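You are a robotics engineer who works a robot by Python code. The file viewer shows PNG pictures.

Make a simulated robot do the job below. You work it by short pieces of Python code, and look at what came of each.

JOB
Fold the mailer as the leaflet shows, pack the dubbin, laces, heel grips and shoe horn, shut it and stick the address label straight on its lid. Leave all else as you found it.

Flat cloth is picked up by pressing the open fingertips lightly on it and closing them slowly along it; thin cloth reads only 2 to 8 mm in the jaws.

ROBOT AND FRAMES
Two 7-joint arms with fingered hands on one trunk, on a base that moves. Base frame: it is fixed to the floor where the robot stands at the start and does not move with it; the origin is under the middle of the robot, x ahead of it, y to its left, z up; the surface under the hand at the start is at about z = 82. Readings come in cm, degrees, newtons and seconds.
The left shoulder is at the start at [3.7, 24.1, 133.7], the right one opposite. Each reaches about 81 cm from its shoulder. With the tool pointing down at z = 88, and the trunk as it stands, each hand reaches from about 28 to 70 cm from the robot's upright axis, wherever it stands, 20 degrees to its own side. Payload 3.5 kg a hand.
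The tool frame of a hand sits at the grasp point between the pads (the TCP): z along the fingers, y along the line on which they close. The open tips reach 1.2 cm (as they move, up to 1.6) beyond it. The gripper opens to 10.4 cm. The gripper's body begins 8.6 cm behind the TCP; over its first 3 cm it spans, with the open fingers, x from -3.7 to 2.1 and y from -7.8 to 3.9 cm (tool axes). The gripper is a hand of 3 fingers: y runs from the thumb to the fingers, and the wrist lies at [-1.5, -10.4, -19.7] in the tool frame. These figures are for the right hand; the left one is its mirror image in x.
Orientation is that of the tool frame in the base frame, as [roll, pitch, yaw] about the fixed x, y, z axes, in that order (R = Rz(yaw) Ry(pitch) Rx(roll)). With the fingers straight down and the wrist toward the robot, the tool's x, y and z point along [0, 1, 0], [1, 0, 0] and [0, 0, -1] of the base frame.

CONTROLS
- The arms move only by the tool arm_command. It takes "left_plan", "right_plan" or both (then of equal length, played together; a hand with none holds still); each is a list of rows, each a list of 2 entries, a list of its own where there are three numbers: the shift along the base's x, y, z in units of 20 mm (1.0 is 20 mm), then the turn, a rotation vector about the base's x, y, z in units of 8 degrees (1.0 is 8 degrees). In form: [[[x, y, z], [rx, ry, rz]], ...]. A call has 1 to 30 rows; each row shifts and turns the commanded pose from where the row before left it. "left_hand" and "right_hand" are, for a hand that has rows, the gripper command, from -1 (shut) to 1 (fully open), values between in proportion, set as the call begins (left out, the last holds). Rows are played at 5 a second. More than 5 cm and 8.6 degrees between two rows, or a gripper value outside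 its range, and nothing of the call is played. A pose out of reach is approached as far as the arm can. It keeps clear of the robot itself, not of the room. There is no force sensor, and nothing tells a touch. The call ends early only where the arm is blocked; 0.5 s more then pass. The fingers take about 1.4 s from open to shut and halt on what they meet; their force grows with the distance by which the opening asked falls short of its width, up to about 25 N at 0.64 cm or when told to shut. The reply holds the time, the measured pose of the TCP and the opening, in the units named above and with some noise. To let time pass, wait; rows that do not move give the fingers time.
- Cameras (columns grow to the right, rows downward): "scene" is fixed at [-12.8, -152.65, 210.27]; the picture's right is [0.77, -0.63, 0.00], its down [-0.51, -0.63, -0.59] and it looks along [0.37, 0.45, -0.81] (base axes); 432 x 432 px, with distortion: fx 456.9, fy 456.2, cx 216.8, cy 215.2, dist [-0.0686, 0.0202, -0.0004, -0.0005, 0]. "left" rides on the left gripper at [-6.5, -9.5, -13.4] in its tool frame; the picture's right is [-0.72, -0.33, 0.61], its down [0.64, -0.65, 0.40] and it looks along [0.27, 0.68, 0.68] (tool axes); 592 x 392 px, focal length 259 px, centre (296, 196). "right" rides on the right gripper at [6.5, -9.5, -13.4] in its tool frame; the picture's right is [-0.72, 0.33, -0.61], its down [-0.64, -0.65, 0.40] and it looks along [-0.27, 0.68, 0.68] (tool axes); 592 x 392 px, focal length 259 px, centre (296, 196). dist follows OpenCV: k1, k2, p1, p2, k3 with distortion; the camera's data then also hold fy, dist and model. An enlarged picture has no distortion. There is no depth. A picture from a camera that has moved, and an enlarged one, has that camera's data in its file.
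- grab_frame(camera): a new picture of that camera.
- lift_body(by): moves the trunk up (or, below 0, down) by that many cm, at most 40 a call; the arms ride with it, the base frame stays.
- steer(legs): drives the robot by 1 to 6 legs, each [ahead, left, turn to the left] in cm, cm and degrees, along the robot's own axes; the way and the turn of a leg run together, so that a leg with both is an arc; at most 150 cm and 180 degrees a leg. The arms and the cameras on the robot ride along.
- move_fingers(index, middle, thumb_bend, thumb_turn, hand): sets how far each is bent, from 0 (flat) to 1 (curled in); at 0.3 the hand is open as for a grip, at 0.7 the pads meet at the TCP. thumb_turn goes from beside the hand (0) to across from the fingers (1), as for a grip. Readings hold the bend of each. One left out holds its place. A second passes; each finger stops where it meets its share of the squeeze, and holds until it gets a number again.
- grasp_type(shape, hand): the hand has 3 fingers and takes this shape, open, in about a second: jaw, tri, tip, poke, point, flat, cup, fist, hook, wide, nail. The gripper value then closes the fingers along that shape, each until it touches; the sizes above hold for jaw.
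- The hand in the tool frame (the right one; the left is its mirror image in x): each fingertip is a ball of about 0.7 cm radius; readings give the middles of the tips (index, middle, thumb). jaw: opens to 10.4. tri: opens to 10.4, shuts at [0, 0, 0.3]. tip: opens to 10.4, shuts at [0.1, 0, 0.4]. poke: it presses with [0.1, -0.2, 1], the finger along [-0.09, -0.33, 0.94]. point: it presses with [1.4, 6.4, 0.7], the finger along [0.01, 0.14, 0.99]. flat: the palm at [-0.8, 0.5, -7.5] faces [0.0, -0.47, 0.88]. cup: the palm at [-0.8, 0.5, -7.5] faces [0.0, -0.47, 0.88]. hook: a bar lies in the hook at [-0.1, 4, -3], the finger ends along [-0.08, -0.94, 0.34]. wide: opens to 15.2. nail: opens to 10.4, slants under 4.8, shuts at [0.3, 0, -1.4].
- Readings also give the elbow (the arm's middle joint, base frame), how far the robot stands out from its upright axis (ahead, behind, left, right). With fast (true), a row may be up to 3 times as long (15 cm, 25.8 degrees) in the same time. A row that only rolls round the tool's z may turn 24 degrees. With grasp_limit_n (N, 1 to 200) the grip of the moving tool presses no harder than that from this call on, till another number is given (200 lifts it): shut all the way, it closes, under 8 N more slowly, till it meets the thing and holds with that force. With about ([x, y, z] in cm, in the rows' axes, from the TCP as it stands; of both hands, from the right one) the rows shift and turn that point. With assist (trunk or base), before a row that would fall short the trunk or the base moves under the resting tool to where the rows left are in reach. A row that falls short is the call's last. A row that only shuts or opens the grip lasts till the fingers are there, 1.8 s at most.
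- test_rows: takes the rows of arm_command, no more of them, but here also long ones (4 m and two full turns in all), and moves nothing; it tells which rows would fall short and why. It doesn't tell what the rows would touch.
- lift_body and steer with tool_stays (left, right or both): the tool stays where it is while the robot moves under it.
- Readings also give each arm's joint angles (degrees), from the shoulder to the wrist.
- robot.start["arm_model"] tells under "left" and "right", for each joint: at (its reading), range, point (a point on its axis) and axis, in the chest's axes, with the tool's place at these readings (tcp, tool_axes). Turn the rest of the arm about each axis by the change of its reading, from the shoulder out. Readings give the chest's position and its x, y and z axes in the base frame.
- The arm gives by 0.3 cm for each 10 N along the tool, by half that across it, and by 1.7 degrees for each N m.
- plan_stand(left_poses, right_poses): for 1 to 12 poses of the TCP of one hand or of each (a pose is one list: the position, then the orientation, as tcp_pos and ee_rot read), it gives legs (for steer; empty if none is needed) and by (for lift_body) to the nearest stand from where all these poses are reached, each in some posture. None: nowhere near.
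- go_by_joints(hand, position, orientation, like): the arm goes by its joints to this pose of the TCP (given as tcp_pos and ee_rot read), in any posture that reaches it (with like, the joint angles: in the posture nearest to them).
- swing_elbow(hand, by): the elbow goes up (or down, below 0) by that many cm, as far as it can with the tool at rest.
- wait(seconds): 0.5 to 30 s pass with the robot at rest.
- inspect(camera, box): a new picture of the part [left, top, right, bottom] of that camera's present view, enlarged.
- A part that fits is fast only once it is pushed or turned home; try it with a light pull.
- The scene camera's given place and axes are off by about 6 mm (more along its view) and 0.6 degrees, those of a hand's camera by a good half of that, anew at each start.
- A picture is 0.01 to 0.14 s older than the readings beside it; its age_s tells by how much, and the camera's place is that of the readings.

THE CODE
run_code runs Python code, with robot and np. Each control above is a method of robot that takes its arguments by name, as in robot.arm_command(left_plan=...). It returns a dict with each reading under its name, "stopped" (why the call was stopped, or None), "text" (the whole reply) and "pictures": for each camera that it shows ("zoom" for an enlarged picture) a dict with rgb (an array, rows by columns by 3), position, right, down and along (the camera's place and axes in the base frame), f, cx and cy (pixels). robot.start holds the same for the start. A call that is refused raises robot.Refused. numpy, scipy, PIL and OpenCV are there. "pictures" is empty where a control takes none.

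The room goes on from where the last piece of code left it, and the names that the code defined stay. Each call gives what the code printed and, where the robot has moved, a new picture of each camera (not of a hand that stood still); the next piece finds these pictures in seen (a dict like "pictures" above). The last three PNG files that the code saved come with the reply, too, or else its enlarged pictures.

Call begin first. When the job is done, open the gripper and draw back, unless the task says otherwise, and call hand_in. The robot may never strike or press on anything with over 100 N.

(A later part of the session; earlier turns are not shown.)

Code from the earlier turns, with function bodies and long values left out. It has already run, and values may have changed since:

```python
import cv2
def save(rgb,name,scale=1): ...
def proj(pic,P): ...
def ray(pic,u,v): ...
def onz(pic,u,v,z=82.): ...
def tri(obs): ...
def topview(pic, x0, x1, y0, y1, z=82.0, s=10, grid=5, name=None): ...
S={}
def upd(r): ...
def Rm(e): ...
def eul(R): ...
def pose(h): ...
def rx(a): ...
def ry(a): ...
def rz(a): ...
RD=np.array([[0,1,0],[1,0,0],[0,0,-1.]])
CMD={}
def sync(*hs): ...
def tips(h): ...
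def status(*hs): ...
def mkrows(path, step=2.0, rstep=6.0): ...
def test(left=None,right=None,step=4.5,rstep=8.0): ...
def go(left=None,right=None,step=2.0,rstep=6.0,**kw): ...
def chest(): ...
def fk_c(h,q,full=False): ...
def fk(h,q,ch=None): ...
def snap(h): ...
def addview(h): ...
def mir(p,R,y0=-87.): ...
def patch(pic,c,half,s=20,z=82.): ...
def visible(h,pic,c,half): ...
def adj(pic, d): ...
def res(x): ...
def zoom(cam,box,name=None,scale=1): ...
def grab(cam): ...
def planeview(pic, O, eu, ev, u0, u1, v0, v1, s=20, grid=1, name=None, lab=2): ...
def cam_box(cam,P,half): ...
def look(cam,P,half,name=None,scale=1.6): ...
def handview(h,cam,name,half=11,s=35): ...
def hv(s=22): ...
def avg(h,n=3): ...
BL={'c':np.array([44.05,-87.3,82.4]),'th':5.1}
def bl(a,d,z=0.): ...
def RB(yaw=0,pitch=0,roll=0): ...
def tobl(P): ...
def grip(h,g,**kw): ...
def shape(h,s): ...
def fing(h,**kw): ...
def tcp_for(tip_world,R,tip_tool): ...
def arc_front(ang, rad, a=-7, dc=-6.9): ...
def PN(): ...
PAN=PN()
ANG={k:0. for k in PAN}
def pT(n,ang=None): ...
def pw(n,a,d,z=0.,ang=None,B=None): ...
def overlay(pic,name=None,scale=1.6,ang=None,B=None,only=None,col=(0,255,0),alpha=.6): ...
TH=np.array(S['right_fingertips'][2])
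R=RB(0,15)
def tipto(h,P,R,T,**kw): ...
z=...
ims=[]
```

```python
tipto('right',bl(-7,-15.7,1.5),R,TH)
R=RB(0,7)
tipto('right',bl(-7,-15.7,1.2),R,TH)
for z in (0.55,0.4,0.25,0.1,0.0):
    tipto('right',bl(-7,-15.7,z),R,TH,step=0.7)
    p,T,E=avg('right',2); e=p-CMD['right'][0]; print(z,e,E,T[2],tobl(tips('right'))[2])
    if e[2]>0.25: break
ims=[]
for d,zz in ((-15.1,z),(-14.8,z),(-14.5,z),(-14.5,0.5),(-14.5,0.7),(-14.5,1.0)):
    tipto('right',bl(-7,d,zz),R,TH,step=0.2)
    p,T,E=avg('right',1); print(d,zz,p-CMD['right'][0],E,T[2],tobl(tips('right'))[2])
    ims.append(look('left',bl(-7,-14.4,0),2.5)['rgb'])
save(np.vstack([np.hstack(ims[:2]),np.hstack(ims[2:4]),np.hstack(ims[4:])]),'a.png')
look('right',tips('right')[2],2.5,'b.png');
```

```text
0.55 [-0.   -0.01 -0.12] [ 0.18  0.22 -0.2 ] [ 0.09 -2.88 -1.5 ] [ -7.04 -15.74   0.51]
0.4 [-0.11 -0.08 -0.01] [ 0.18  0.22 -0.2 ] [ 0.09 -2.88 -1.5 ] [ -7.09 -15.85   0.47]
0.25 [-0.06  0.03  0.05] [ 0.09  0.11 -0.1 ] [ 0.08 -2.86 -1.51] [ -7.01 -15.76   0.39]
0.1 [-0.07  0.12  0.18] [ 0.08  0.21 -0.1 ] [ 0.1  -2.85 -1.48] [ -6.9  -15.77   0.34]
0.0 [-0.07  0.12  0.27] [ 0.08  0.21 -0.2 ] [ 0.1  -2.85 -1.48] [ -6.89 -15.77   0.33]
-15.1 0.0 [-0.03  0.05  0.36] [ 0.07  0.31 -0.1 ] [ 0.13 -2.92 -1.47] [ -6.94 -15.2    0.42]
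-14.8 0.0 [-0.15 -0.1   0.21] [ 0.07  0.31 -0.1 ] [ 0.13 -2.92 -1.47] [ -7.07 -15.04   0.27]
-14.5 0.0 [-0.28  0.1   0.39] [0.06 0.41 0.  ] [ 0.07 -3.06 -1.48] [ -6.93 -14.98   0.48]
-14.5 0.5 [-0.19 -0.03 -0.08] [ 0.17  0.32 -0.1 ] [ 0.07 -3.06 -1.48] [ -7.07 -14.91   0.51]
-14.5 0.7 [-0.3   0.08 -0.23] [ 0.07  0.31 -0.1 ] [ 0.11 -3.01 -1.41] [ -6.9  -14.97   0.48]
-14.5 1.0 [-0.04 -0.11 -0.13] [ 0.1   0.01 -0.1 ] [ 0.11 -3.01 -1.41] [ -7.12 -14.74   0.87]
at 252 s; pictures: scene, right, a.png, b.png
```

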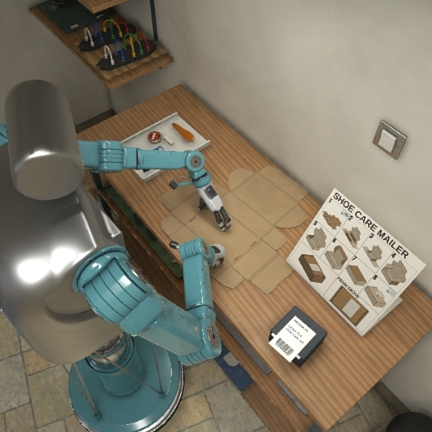

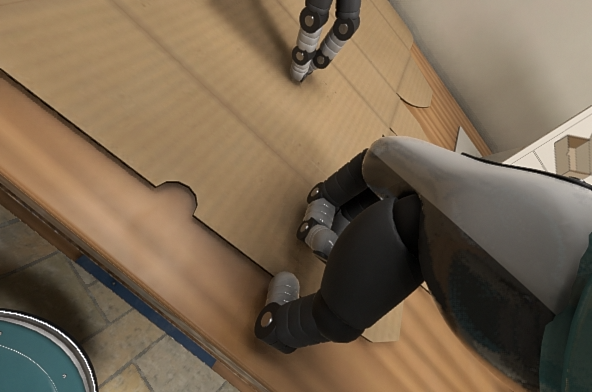

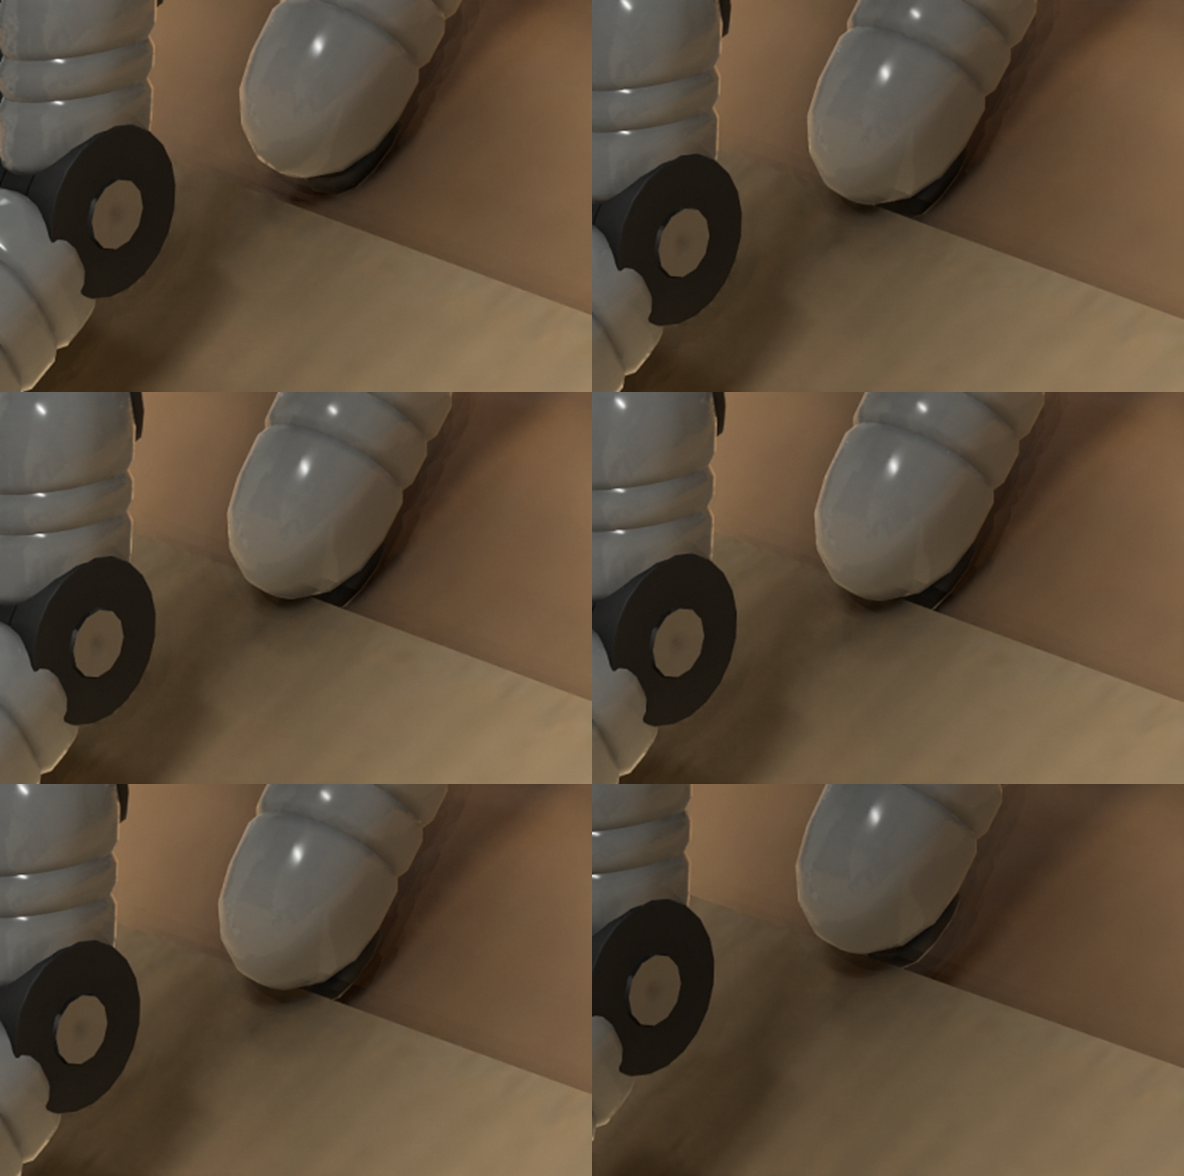

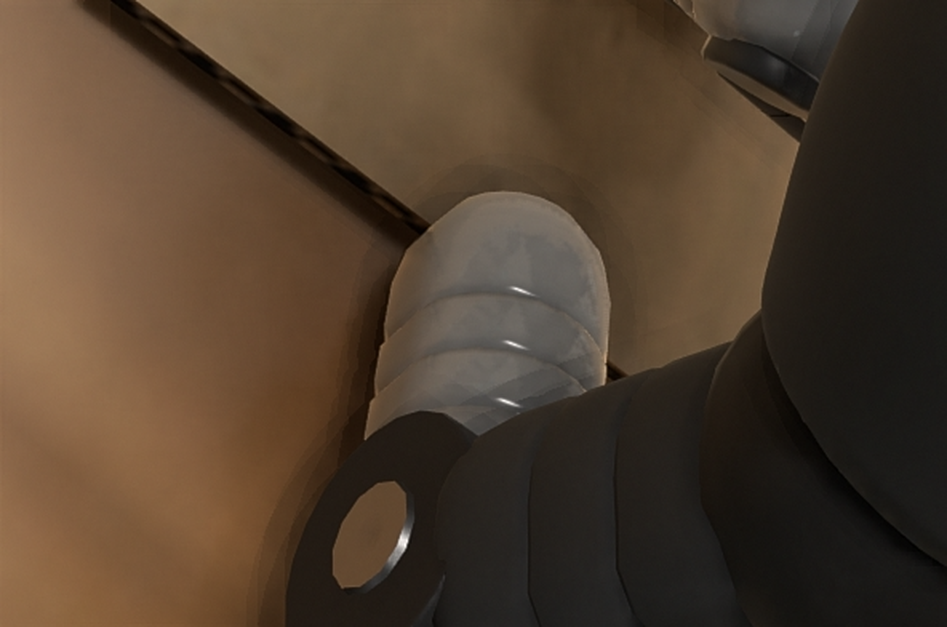

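```python
ims=[]
for d,zz in ((-14.4,1.0),(-14.35,1.3),(-14.3,1.6),(-14.25,2.0)):
    tipto('right',bl(-7,d,zz),R,TH,step=0.2)
    p,T,E=avg('right',2); print(d,zz,p-CMD['right'][0],E,T[2],tobl(tips('right'))[2])
    ims.append(np.hstack([look('left',bl(-7,-14.4,0.5),2.5)['rgb'],look('right',bl(-5,-14.4,0.5),3)['rgb']]))
save(np.vstack(ims),'a.png',0.8)
```

```text
-14.4 1.0 [-0.11 -0.1  -0.17] [-0.03  0.3  -0.2 ] [ 0.11 -3.01 -1.41] [ -7.09 -14.69   0.84]
-14.35 1.3 [0.   0.01 0.09] [-0.   0.  -0.1] [ 0.08 -2.88 -1.49] [ -7.01 -14.39   1.45]
-14.3 1.6 [-0.    0.   -0.08] [-0.   0.  -0.1] [ 0.08 -2.88 -1.49] [ -7.04 -14.35   1.57]
-14.25 2.0 [-0.11 -0.03  0.04] [-0.   0.  -0.1] [ 0.08 -2.88 -1.49] [ -7.05 -14.41   2.1 ]
at 259 s; pictures: scene, right, left, a.png
```

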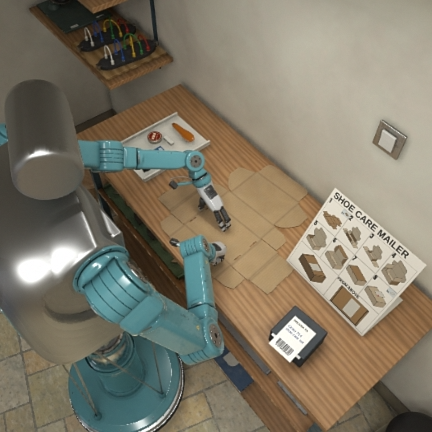

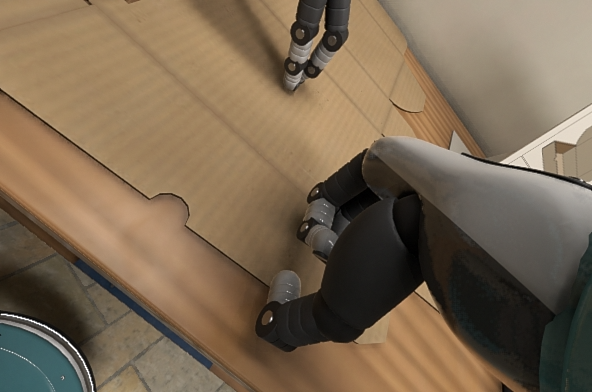

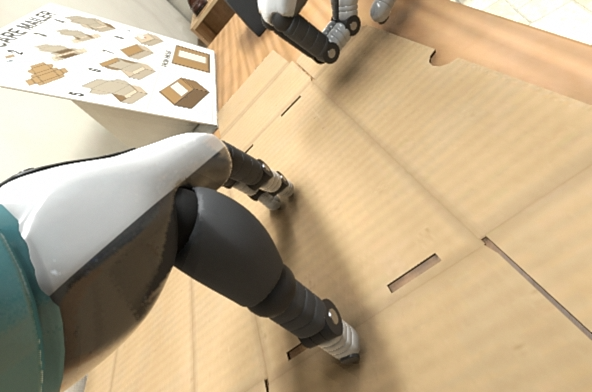

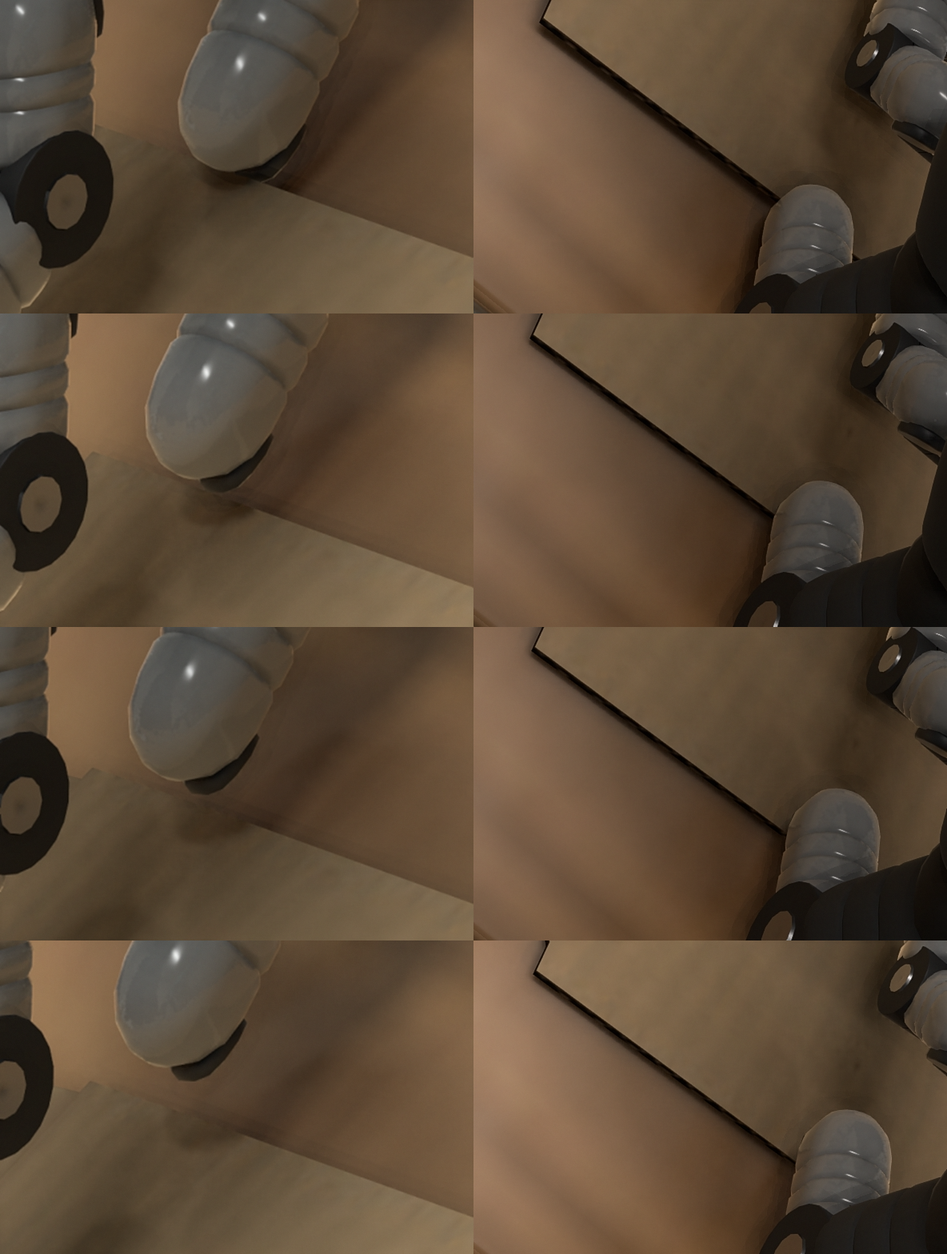

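```python
R=RB(0,3)
tipto('right',bl(-7,-15.6,2),R,TH)
tipto('right',bl(-7,-15.6,0.15),R,TH,step=0.6)
ims=[]
for d,zz in ((-15.1,0.15),(-14.8,0.15),(-14.5,0.15),(-14.4,0.6),(-14.4,1.0),(-14.35,1.4)):
    tipto('right',bl(-7,d,zz),R,TH,step=0.2)
    p,T,E=avg('right',1); print(d,zz,p-CMD['right'][0],E,T[2],tobl(tips('right'))[2])
    ims.append(np.hstack([look('left',bl(-7,-14.4,0.5),2.5)['rgb'],look('right',bl(-5,-14.4,0.5),3)['rgb']]))
save(np.vstack(ims[:3]),'a.png',0.9);save(np.vstack(ims[3:]),'b.png',0.9)
```

```text
-15.1 0.15 [-0.01 -0.03  0.12] [ 0.21 -0.08 -0.1 ] [ 0.13 -2.81 -1.47] [ -7.02 -15.1    0.29]
-14.8 0.15 [-0.17  0.09  0.19] [ 0.21 -0.08 -0.1 ] [ 0.1  -2.87 -1.54] [ -6.91 -15.     0.43]
-14.5 0.15 [-0.21  0.14  0.19] [ 0.2   0.02 -0.1 ] [ 0.1  -2.87 -1.54] [ -6.87 -14.73   0.44]
-14.4 0.6 [-0.22  0.01 -0.15] [ 0.21 -0.08 -0.1 ] [ 0.11 -2.98 -1.39] [ -6.98 -14.77   0.4 ]
-14.4 1.0 [-0.08 -0.01 -0.03] [ 0.21 -0.08 -0.1 ] [ 0.11 -2.98 -1.39] [ -7.02 -14.64   0.92]
-14.35 1.4 [ 0.03 -0.04 -0.02] [ 0.12 -0.19 -0.2 ] [ 0.13 -2.86 -1.55] [ -7.02 -14.35   1.48]
at 273 s; pictures: scene, right, left, a.png, b.png
```

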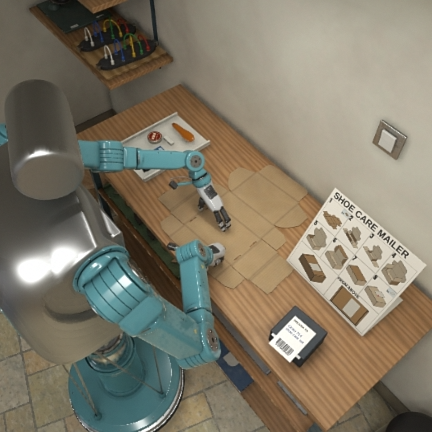

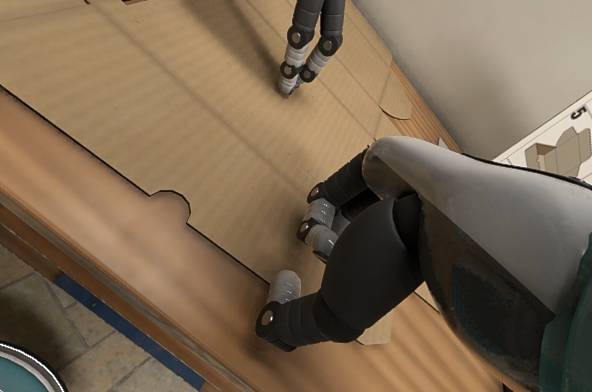

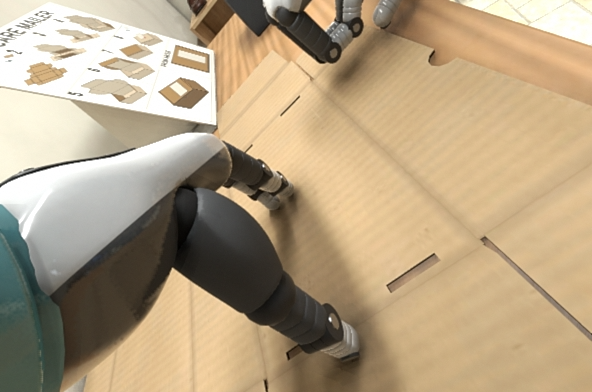

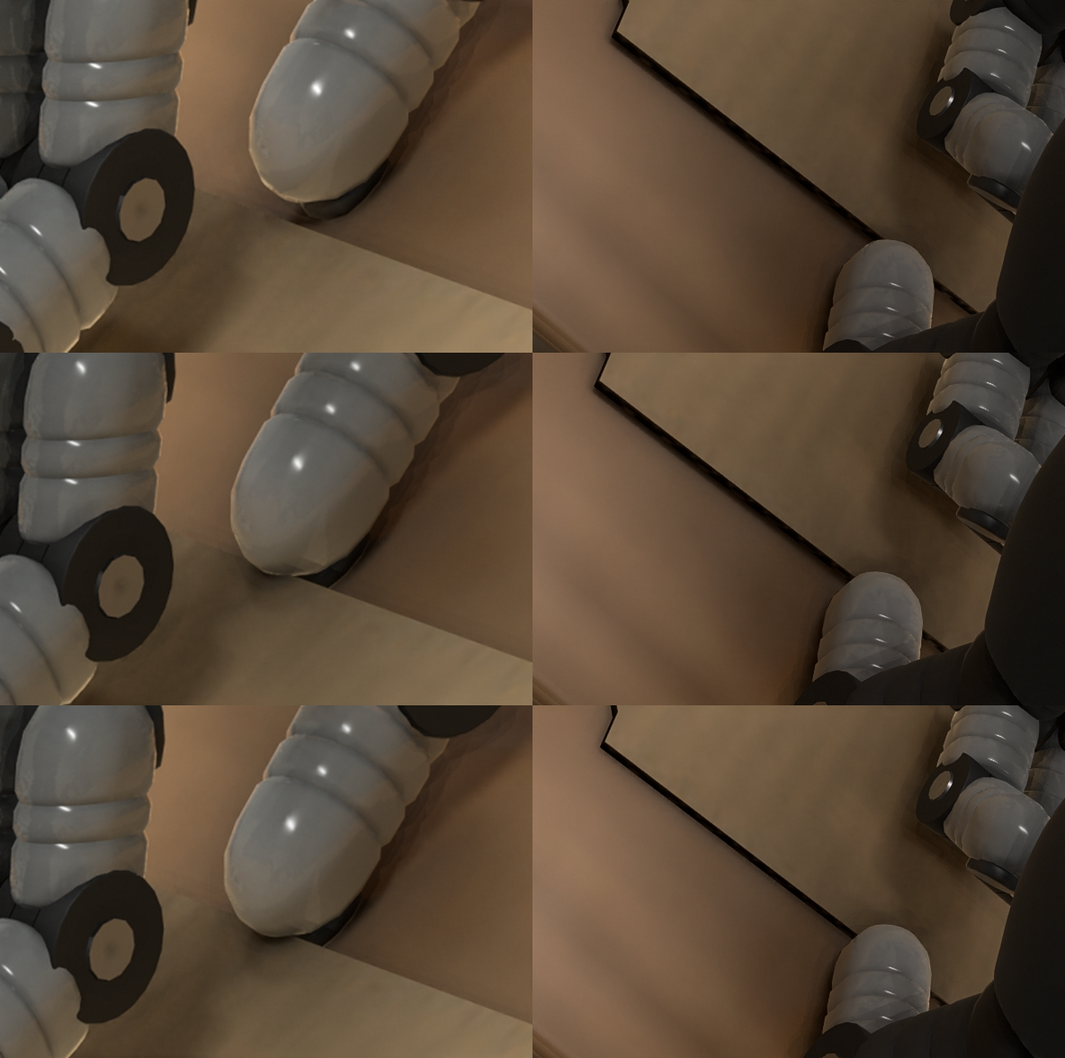

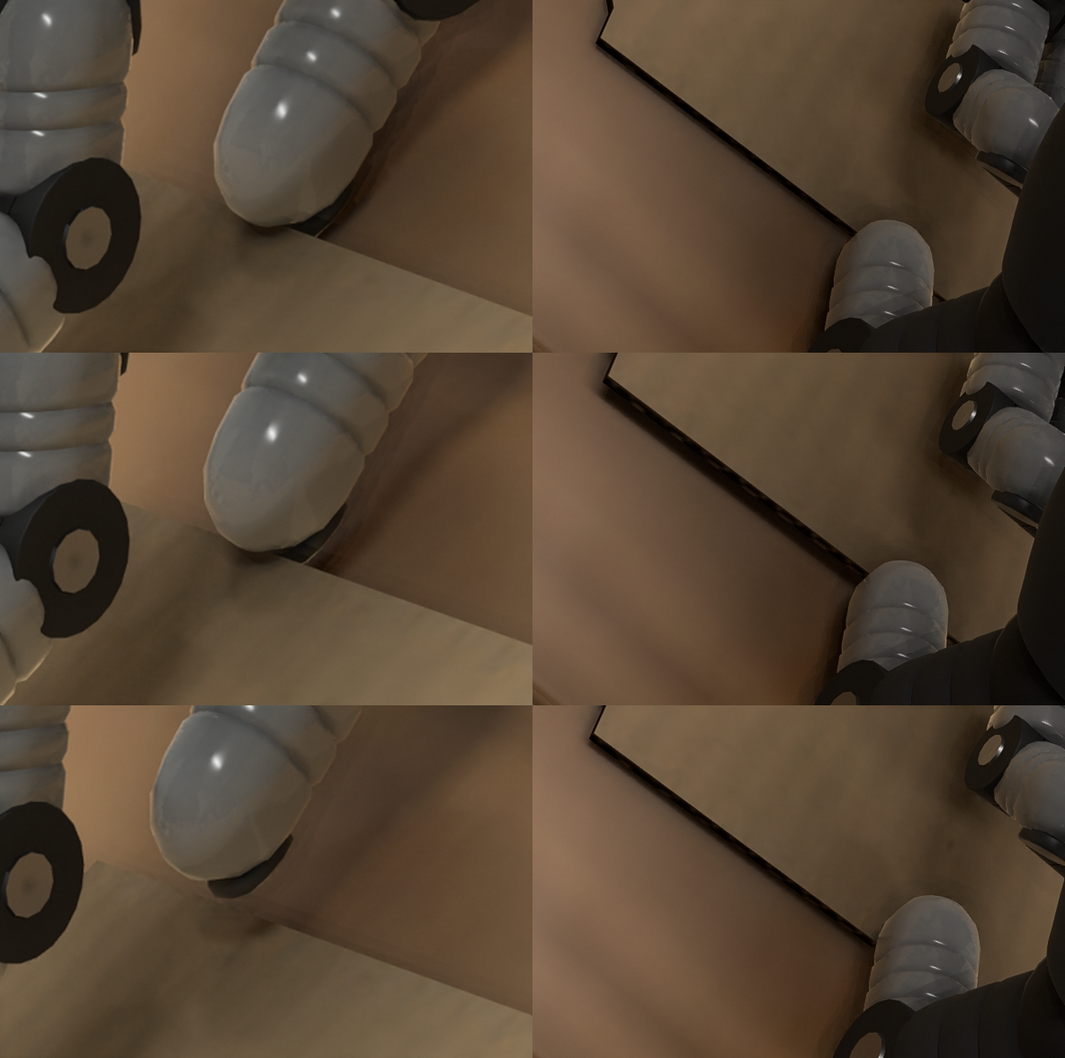

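```python
tipto('right',bl(-7,-15.6,8),R,TH)
go(left=[(bl(6,1,6),None),(bl(16,-2,14),None)])
shape('right','wide'); fing('right',index=0.05,middle=0.1); upd(robot.wait(seconds=2.5)); print(S['right_fingertips'])
T=np.array(S['right_fingertips'])
# level the thumb and the lowest finger
best=min(np.arange(-15,15,0.5),key=lambda a:abs((T@RB(0,a).T)[2,2]-(T@RB(0,a).T)[:2,2].min()))
R=RB(0,best);print(best,T@R.T)
zt=(T@R.T)[2,2]
go(right=(bl(0,0,5),R))
go(right=(bl(0,0,0.7-zt+0.4),R),step=1)
for dz in (0.1,-0.2,-0.5,-0.8):
    go(right=(bl(0,0,0.7-zt+dz),R)); p,T2,E=avg('right',2); print(dz,p-CMD['right'][0],E,tobl(tips('right'))[:,2])
p0=grab('left')
go(right=(CMD['right'][0]+[-2,0,0],R),step=0.4)
p,T2,E=avg('right',2); print(p-CMD['right'][0],E,T2)
overlay(grab('left'),'a.png',2);
```

```text
[[1.14, 9.09, -1.91], [-1.19, 9.16, -0.81], [-0.02, -8.36, -1.48]]
-2.0 [[ 8.88  1.94  2.23]
 [ 9.2  -0.37  1.13]
 [-8.37 -0.77  1.19]]
0.1 [ 0.01 -0.14 -0.08] [ 0.22 -0.18 -0.2 ] [1.8 0.7 0.7]
-0.2 [ 0.03 -0.11  0.05] [ 0.22 -0.18 -0.2 ] [1.62 0.47 0.52]
-0.5 [0.06 0.06 0.21] [ 0.2   0.07 -0.25] [1.35 0.45 0.58]
-0.8 [0.   0.1  0.45] [ 0.35 -0.57 -0.  ] [1.49 0.25 0.46]
[0.2  0.08 0.48] [ 0.31 -0.12 -0.15] [[ 1.14  9.09 -1.91]
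 [-1.02  9.22 -0.85]
 [-0.08 -8.35 -1.55]]
at 297 s; pictures: scene, right, left, a.png
```

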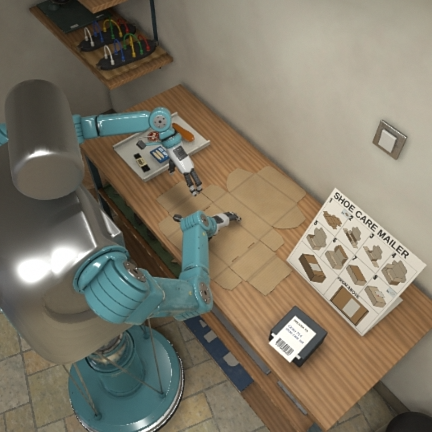

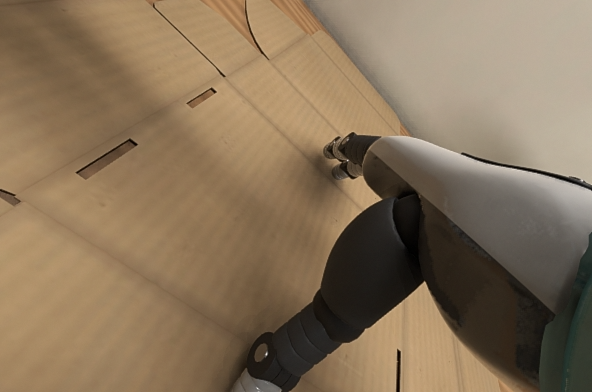

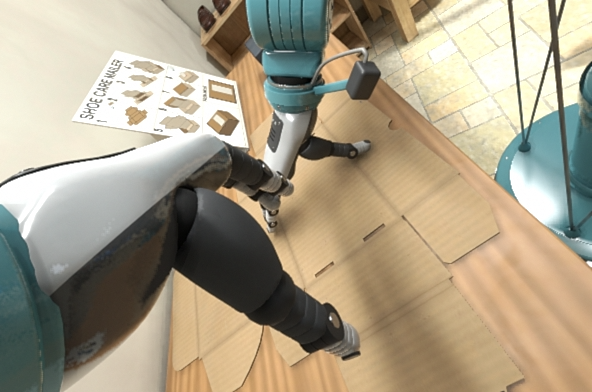

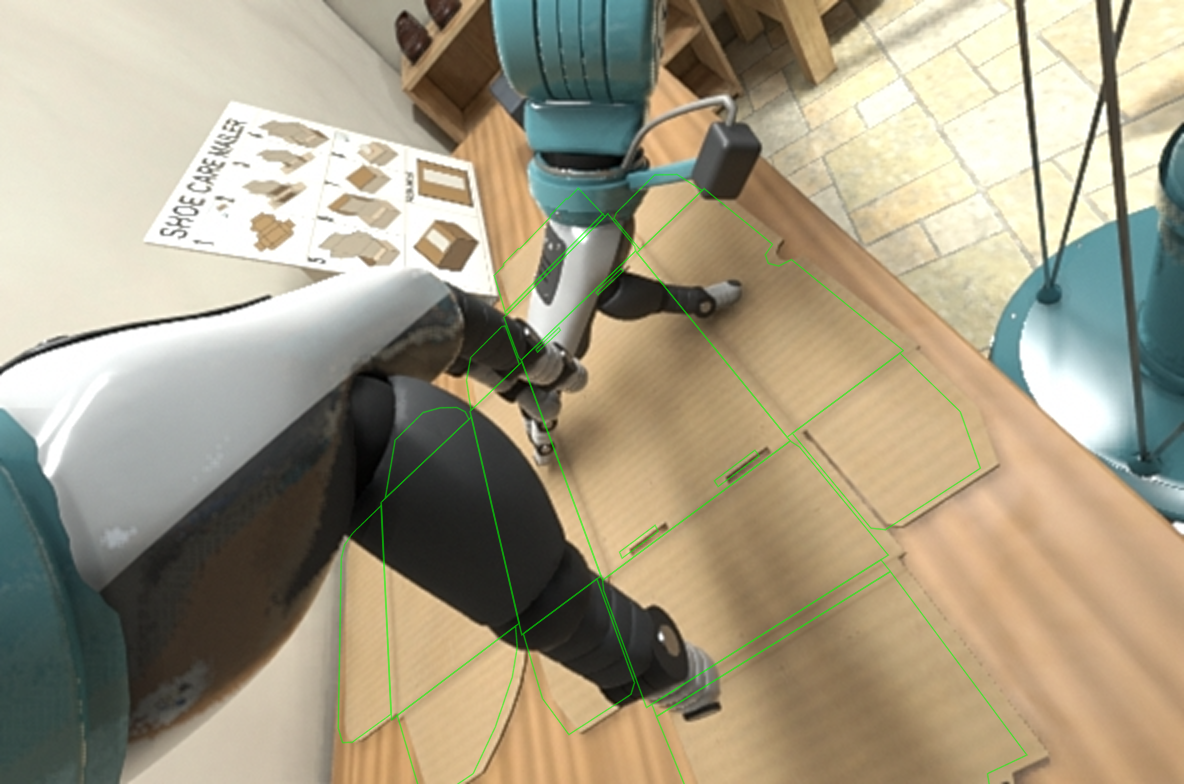

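```python
from scipy.optimize import minimize
def edgemap(pic):
    im=pic['rgb'].astype(np.float32); g=np.log(im.mean(-1)+8); ch=(im[...,0]-im[...,1])/(im.mean(-1)+8)*1.5
    out=[]
    for a in(g,ch):
        a=cv2.GaussianBlur(a,(0,0),1.0); out.append((cv2.Sobel(a,cv2.CV_32F,1,0)/8,cv2.Sobel(a,cv2.CV_32F,0,1)/8))
    return out
p,_=CMD['right']
go(right=(p+[0,0,-0.15],R),step=0.4)
go(right=(p+[-4,0,-0.15],rz(-3)@R),step=0.4,rstep=0.5)
p,T2,E=avg('right',2); print(p-CMD['right'][0],E,T2)
topview(grab('left'),15,75,-118,-56,z=82.4,s=15,name='a.png');
```

```text
[0.33 0.2  0.76] [ 0.68 -0.62  0.55] [[ 1.14  9.09 -1.91]
 [-1.15  9.18 -0.74]
 [-0.07 -8.45 -1.66]]
at 303 s; pictures: scene, right, a.png
```

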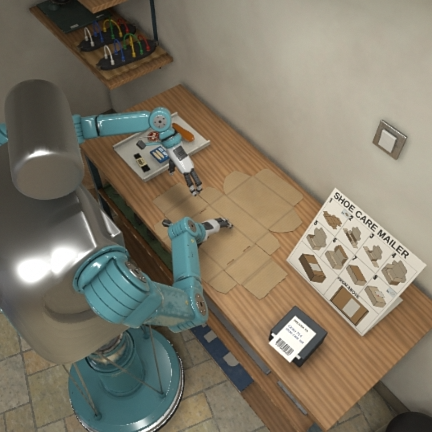

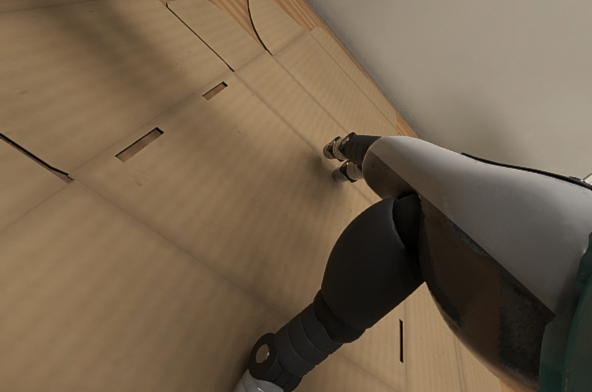

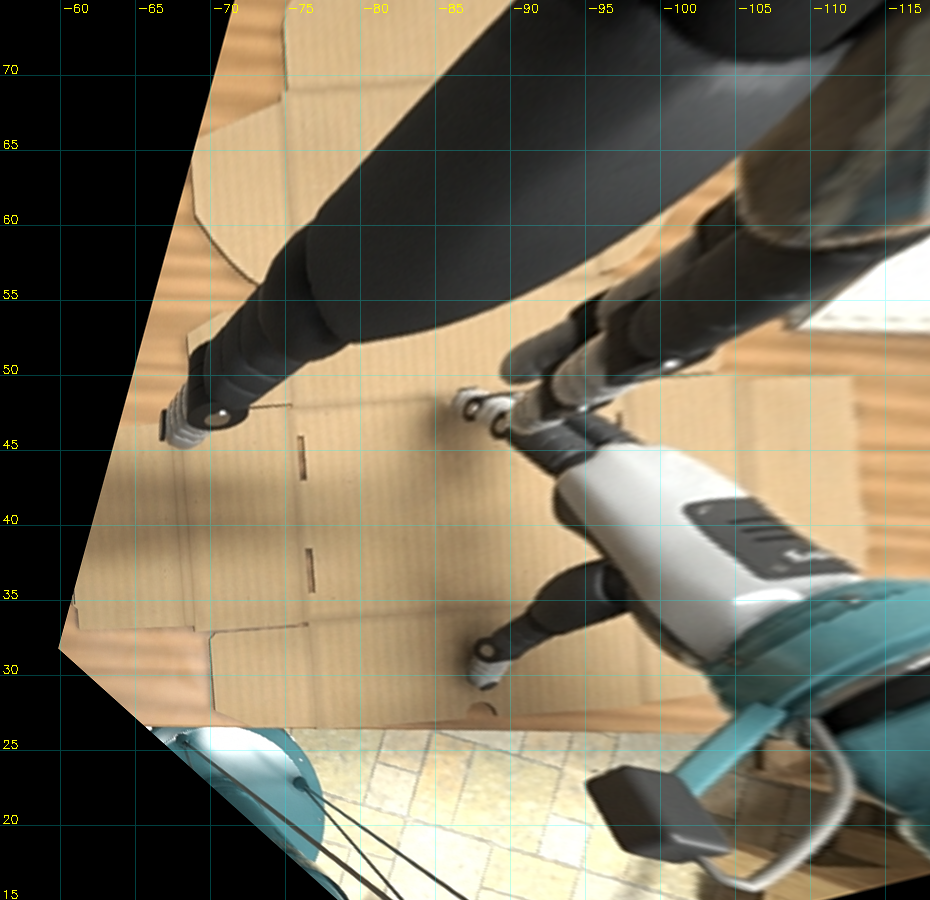

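```python
from scipy.ndimage import map_coordinates
go(right=(CMD['right'][0]+[0,0,5],None))
go(right=([40,-103,103],RD),left=([40,-71,103],RD))
for h in('left','right'): shape(h,'nail');grip(h,-0.2)
def emaps(pic,sig):
    im=pic['rgb'].astype(np.float32); g=np.log(im.mean(-1)+8); ch=(im[...,0]-im[...,1])/(im.mean(-1)+8)*2.5
    out=[]
    for a in(g,ch):
        a=cv2.GaussianBlur(a,(0,0),sig); out+= [cv2.Sobel(a,cv2.CV_32F,1,0)/8*sig,cv2.Sobel(a,cv2.CV_32F,0,1)/8*sig]
    # dark-line (ridge) response
    out.append(np.maximum(cv2.GaussianBlur(g,(0,0),sig*2.5)-cv2.GaussianBlur(g,(0,0),sig*.8),0))
    return out
def samples(names,sp=0.5):
    out={}
    for n in names:
        poly=np.array(PAN[n][2],float);A=[];Tn=[]
        for i in range(len(poly)):
            p,q=poly[i],poly[(i+1)%len(poly)];L=np.linalg.norm(q-p);k=max(1,int(L/sp*(3 if n.startswith('slot') else 1)))
            for t in (np.arange(k)+.5)/k: A.append(p+(q-p)*t);Tn.append((q-p)/L)
        A=np.array(A);Tn=np.array(Tn)
        out[n]=(np.c_[A[:,1],A[:,0],np.full(len(A),-0.03)],np.c_[Tn[:,1],Tn[:,0],np.zeros(len(A))])
    return out
def score(pics,maps,smp,ang,B):
    W=[];D=[];Rb=rz(B['th'])
    for n,(A,Tn) in smp.items():
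        R,t=pT(n,ang);W.append(B['c']+(A@R.T+t)@Rb.T);D.append(Tn@R.T@Rb.T)
    W=np.vstack(W);D=np.vstack(D);s=0
    for pic,m in zip(pics,maps):
        uv=proj(pic,W);t=proj(pic,W+.05*D)-uv;t/=np.linalg.norm(t,axis=1,keepdims=True)+1e-9
        c=[uv[:,1]-.5,uv[:,0]-.5];v=[map_coordinates(a,c,order=1,cval=0) for a in m]
        e=np.hypot(v[0]*-t[:,1]+v[1]*t[:,0],v[2]*-t[:,1]+v[3]*t[:,0])+0.5*v[4]
        s+=np.sum(e/(e+0.03))
    return s
def fit(pics,names,free,sigs=(3,1.5,0.8),apply=True):
    smp=samples(names)
    def unpack(x):
        B={'c':BL['c'].copy(),'th':BL['th']};ang=dict(ANG)
        for k,v in zip(free,x):
            if k=='x':B['c'][0]+=v
            elif k=='y':B['c'][1]+=v
            elif k=='th':B['th']+=v*3
            else: ang[k]+=v*6
        return ang,B
    x=np.zeros(len(free))
    for sg in sigs:
        maps=[emaps(p,sg) for p in pics]
        f=lambda x:-score(pics,maps,smp,*unpack(x))
        x=minimize(f,x,method='Nelder-Mead',options={'initial_simplex':np.vstack([x,x+np.eye(len(x))*0.12*sg]),'xatol':.01,'fatol':.05,'maxfev':250*len(x)}).x
    ang,B=unpack(x)
    if apply: ANG.update(ang);BL.update(B)
    print('fit',B['c'],round(B['th'],2),{k:round(ang[k],1) for k in free if k in ang})
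SL=['slotLb','slotLf','slotRb','slotRf']
upd(robot.wait(seconds=.5))
pl,pr=grab('left'),grab('right')
BL['c']=np.array([41.6,-87.1,82.4]);BL['th']=4.7
fit([pl,pr],list(PAN),['x','y','th'])
overlay(pl,'a.png',2);overlay(pr,'b.png',2);
```

```text
fit [ 41.46 -87.18  82.4 ] 4.03 {}
at 316 s; pictures: scene, right, left, a.png, b.png
```

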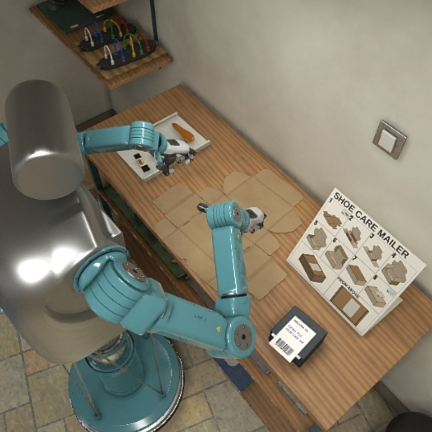

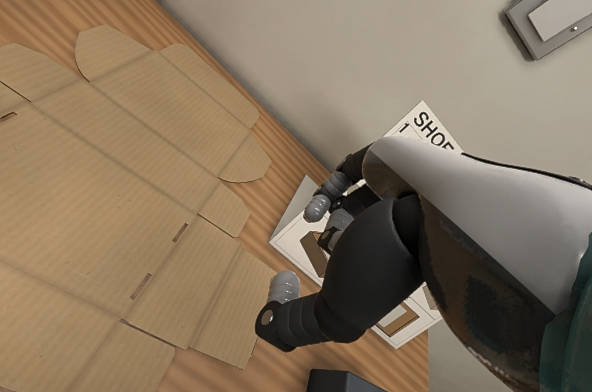

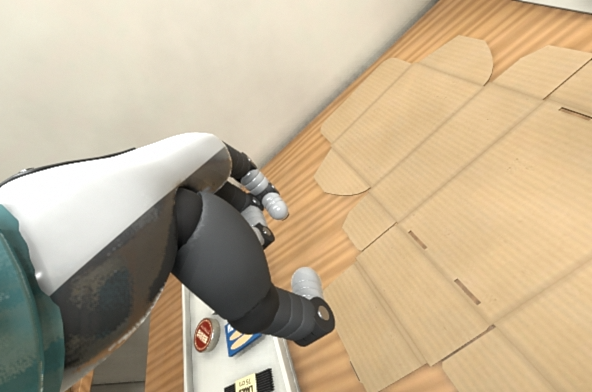

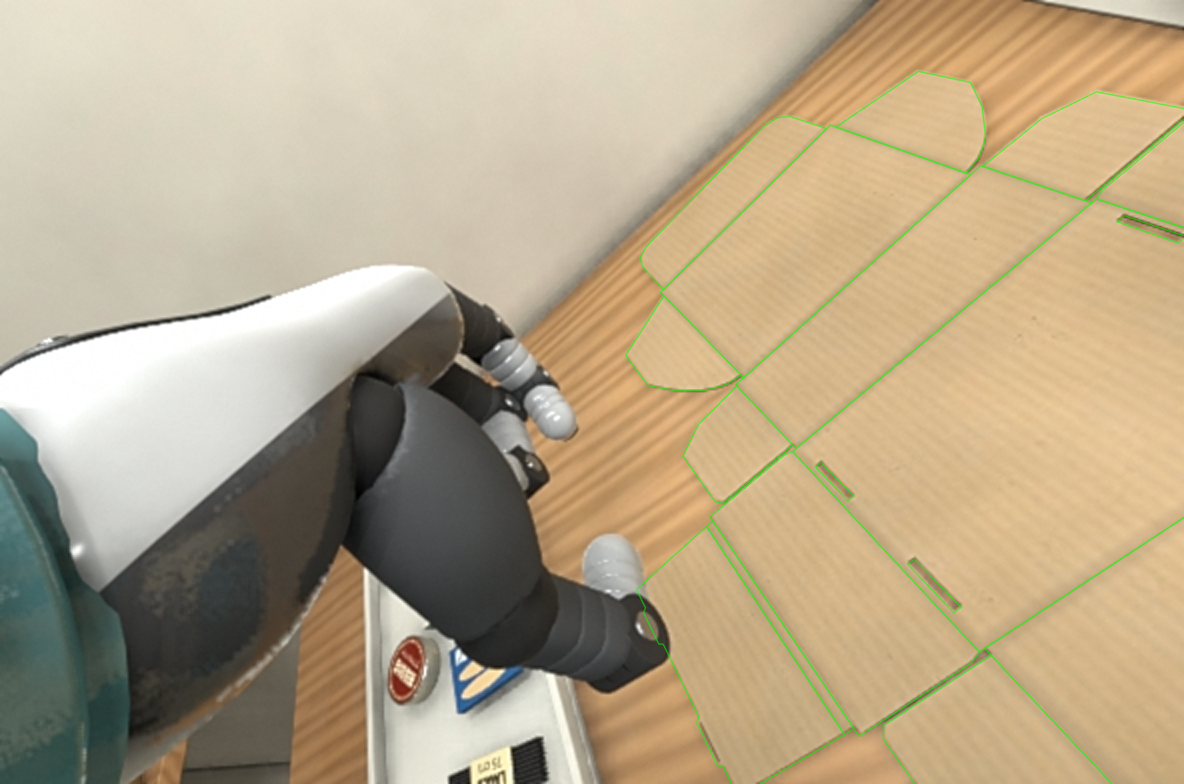

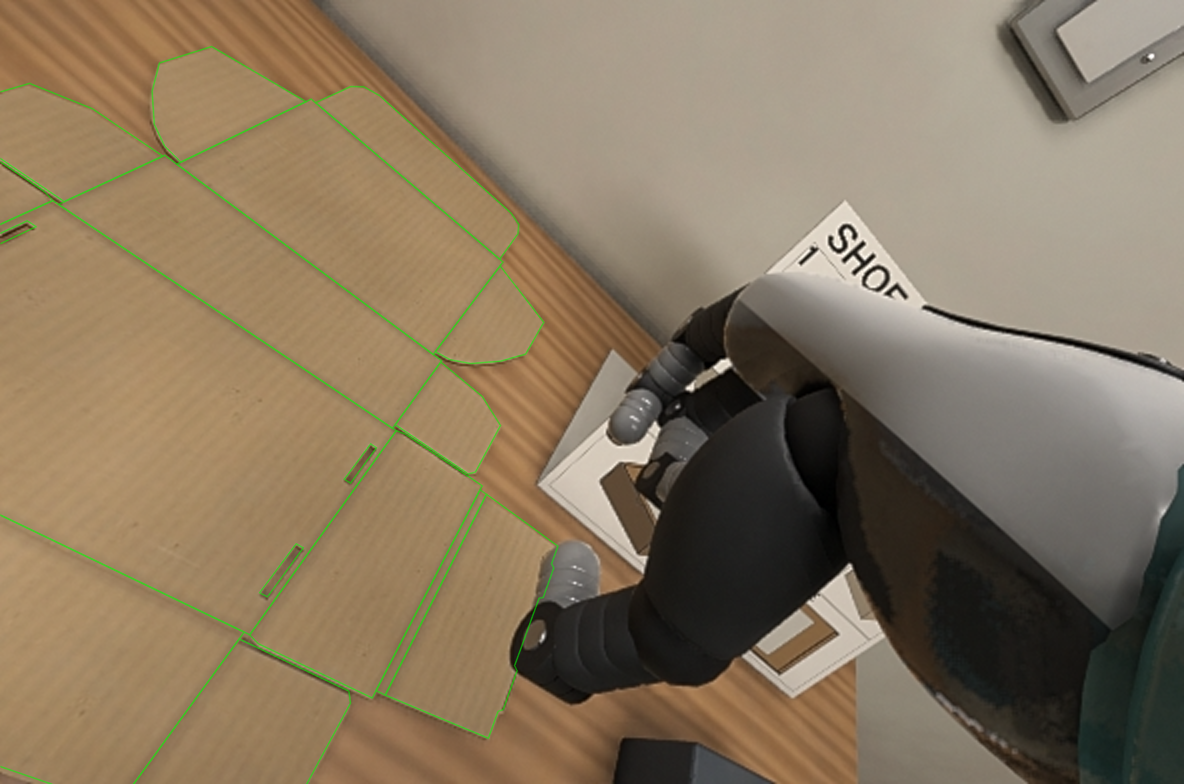

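```python
for h in('left','right'): fing(h,thumb_turn=0.3)
upd(robot.wait(seconds=1.5)); print(S['left_fingertips'],S['right_fingertips'])
IL=np.array(S['left_fingertips'][0]);IR=np.array(S['right_fingertips'][0])
def both(PL,PR,RL,RR,TL,TR,**kw): return go(left=(tcp_for(PL,RL,TL),RL),right=(tcp_for(PR,RR,TR),RR),**kw)
both(bl(14.2,15.2,4),bl(-14.2,15.2,4),RD,RD,IL,IR)
both(bl(14.2,15.2,1),bl(-14.2,15.2,1),RD,RD,IL,IR,step=1)
for z in (0.55,0.4,0.28):
    both(bl(14.2,15.2,z),bl(-14.2,15.2,z),RD,RD,IL,IR,step=1)
    for h in('left','right'):
        p,T,E=avg(h,2);print(h,z,p-CMD[h][0],E,tobl(tips(h))[:,2])
look('left',tips('left')[0],3,'a.png');look('right',tips('right')[0],3,'b.png');
```

```text
[[-0.09, 2.84, -1.39], [0.86, -0.4, -4.73], [-7.41, -1.75, -5.16]] [[0.06, 2.76, -1.37], [-0.9, -0.35, -4.74], [6.62, -2.18, -4.11]]
left 0.55 [-0.01  0.19 -0.12] [-0.1 -0.   0.1] [0.43 3.77 4.21]
right 0.55 [ 0.03 -0.1   0.11] [ 0.3 -0.1  0.1] [0.68 4.03 4.52]
left 0.4 [-0.03  0.22 -0.04] [-0.2 -0.1  0.1] [0.33 3.7  4.15]
right 0.4 [ 0.03 -0.2   0.09] [ 0.3 -0.1  0.1] [0.5  3.85 4.34]
left 0.28 [0.   0.23 0.05] [-0.1 -0.2  0.1] [0.3  3.67 4.11]
right 0.28 [ 0.06 -0.11 -0.16] [ 0.3 -0.2  0.1] [0.13 3.48 3.96]
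at 332 s; pictures: scene, right, left, a.png, b.png
```

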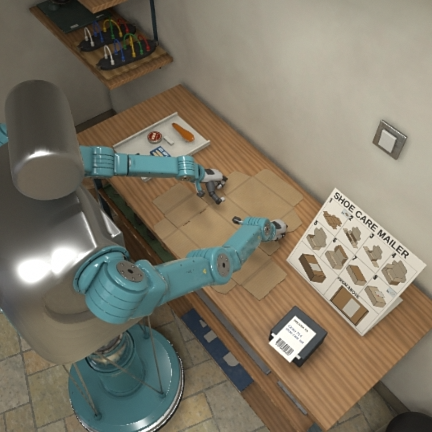

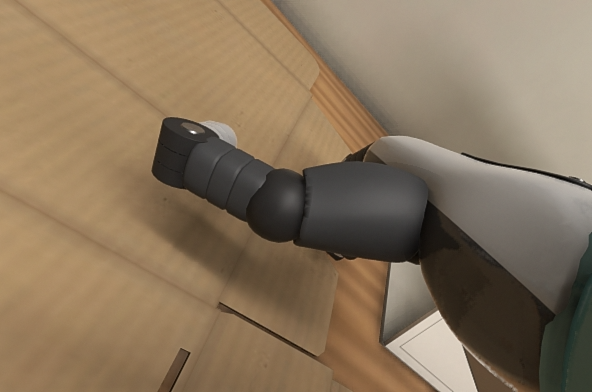

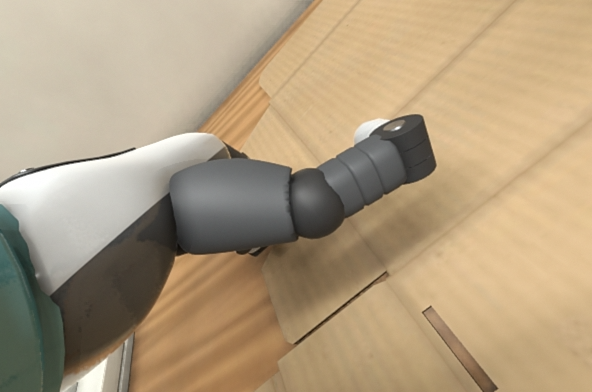

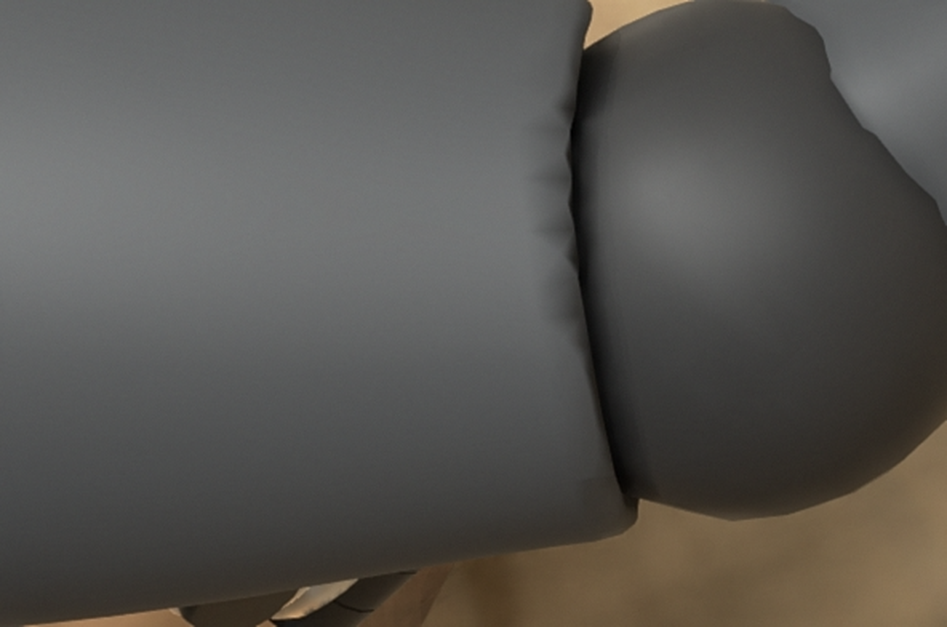

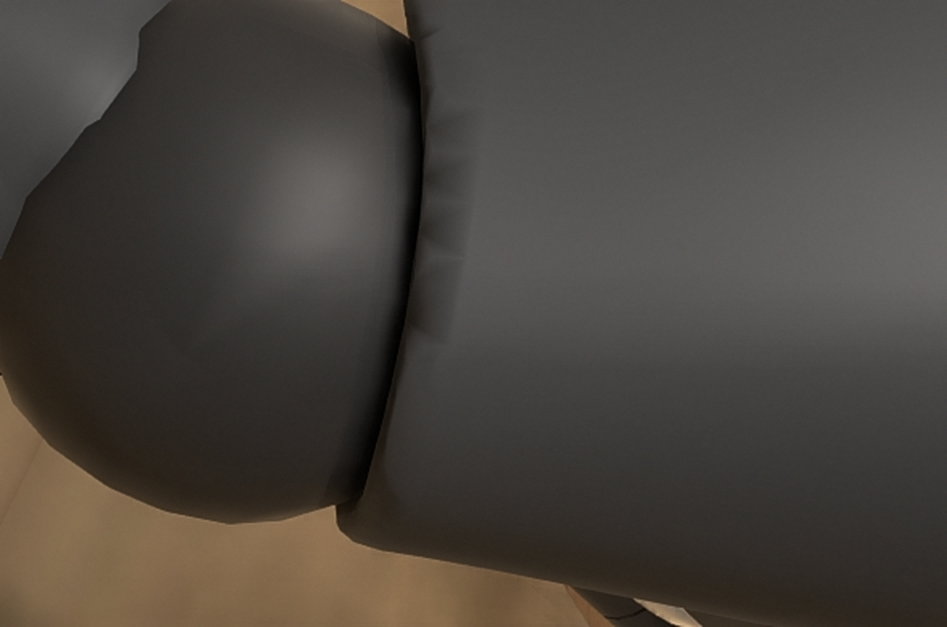

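```python
zt=82.4+0.2
both(bl(14.2,15.2,0.2),bl(-14.2,15.2,0.2),RD,RD,IL,IR,step=1)
both([48.65,-72.6,zt],[48.65,-101.0,zt],RD,RD,IL,IR,step=0.5)
status()
both([49.3,-72.6,zt],[49.3,-101.0,zt],RD,RD,IL,IR,step=0.5)
both([49.3,-72.6,zt+4],[49.3,-101.0,zt+4],RD,RD,IL,IR,step=1.5)
for h in('left','right'): shape(h,'jaw')
go(right=([36,-103,103],RD),left=([36,-71,103],RD))
upd(robot.wait(seconds=.5))
pl,pr=grab('left'),grab('right')
BL['c']=np.array([34,-87.1,82.4]);BL['th']=0
fit([pl,pr],list(PAN),['x','y','th'])
overlay(pl,'a.png',2);overlay(pr,'b.png',2);
```

```text
left p [ 45.89 -72.5   81.32] err [0.08 0.01 0.11] roterr [-0.1 -0.3  0. ] w 7.9 bend [0.63, 0.93, 0.42, 0.3] 
   tips [[48.75, -72.64, 82.74], [45.47, -71.63, 86.05], [44.11, -79.9, 86.48]] 
   q [31.1, 18.2, -51.5, 70.9, 5.3, -51.2, 50.4] elbow [13.33, -55.37, 108.65]
right p [  45.92 -101.14   81.22] err [ 0.03 -0.08 -0.01] roterr [ 0.3 -0.5 -0. ] w 7.84 bend [0.64, 0.93, 0.42, 0.28] 
   tips [[48.68, -101.06, 82.75], [45.53, -102.06, 85.95], [44.23, -93.77, 86.42]] 
   q [30.0, 16.6, -49.3, 70.4, 4.1, -51.2, 48.9] elbow [12.86, -117.54, 108.56]
fit [ 34.31 -86.86  82.4 ] 0.28 {}
at 344 s; pictures: scene, right, left, a.png, b.png
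```

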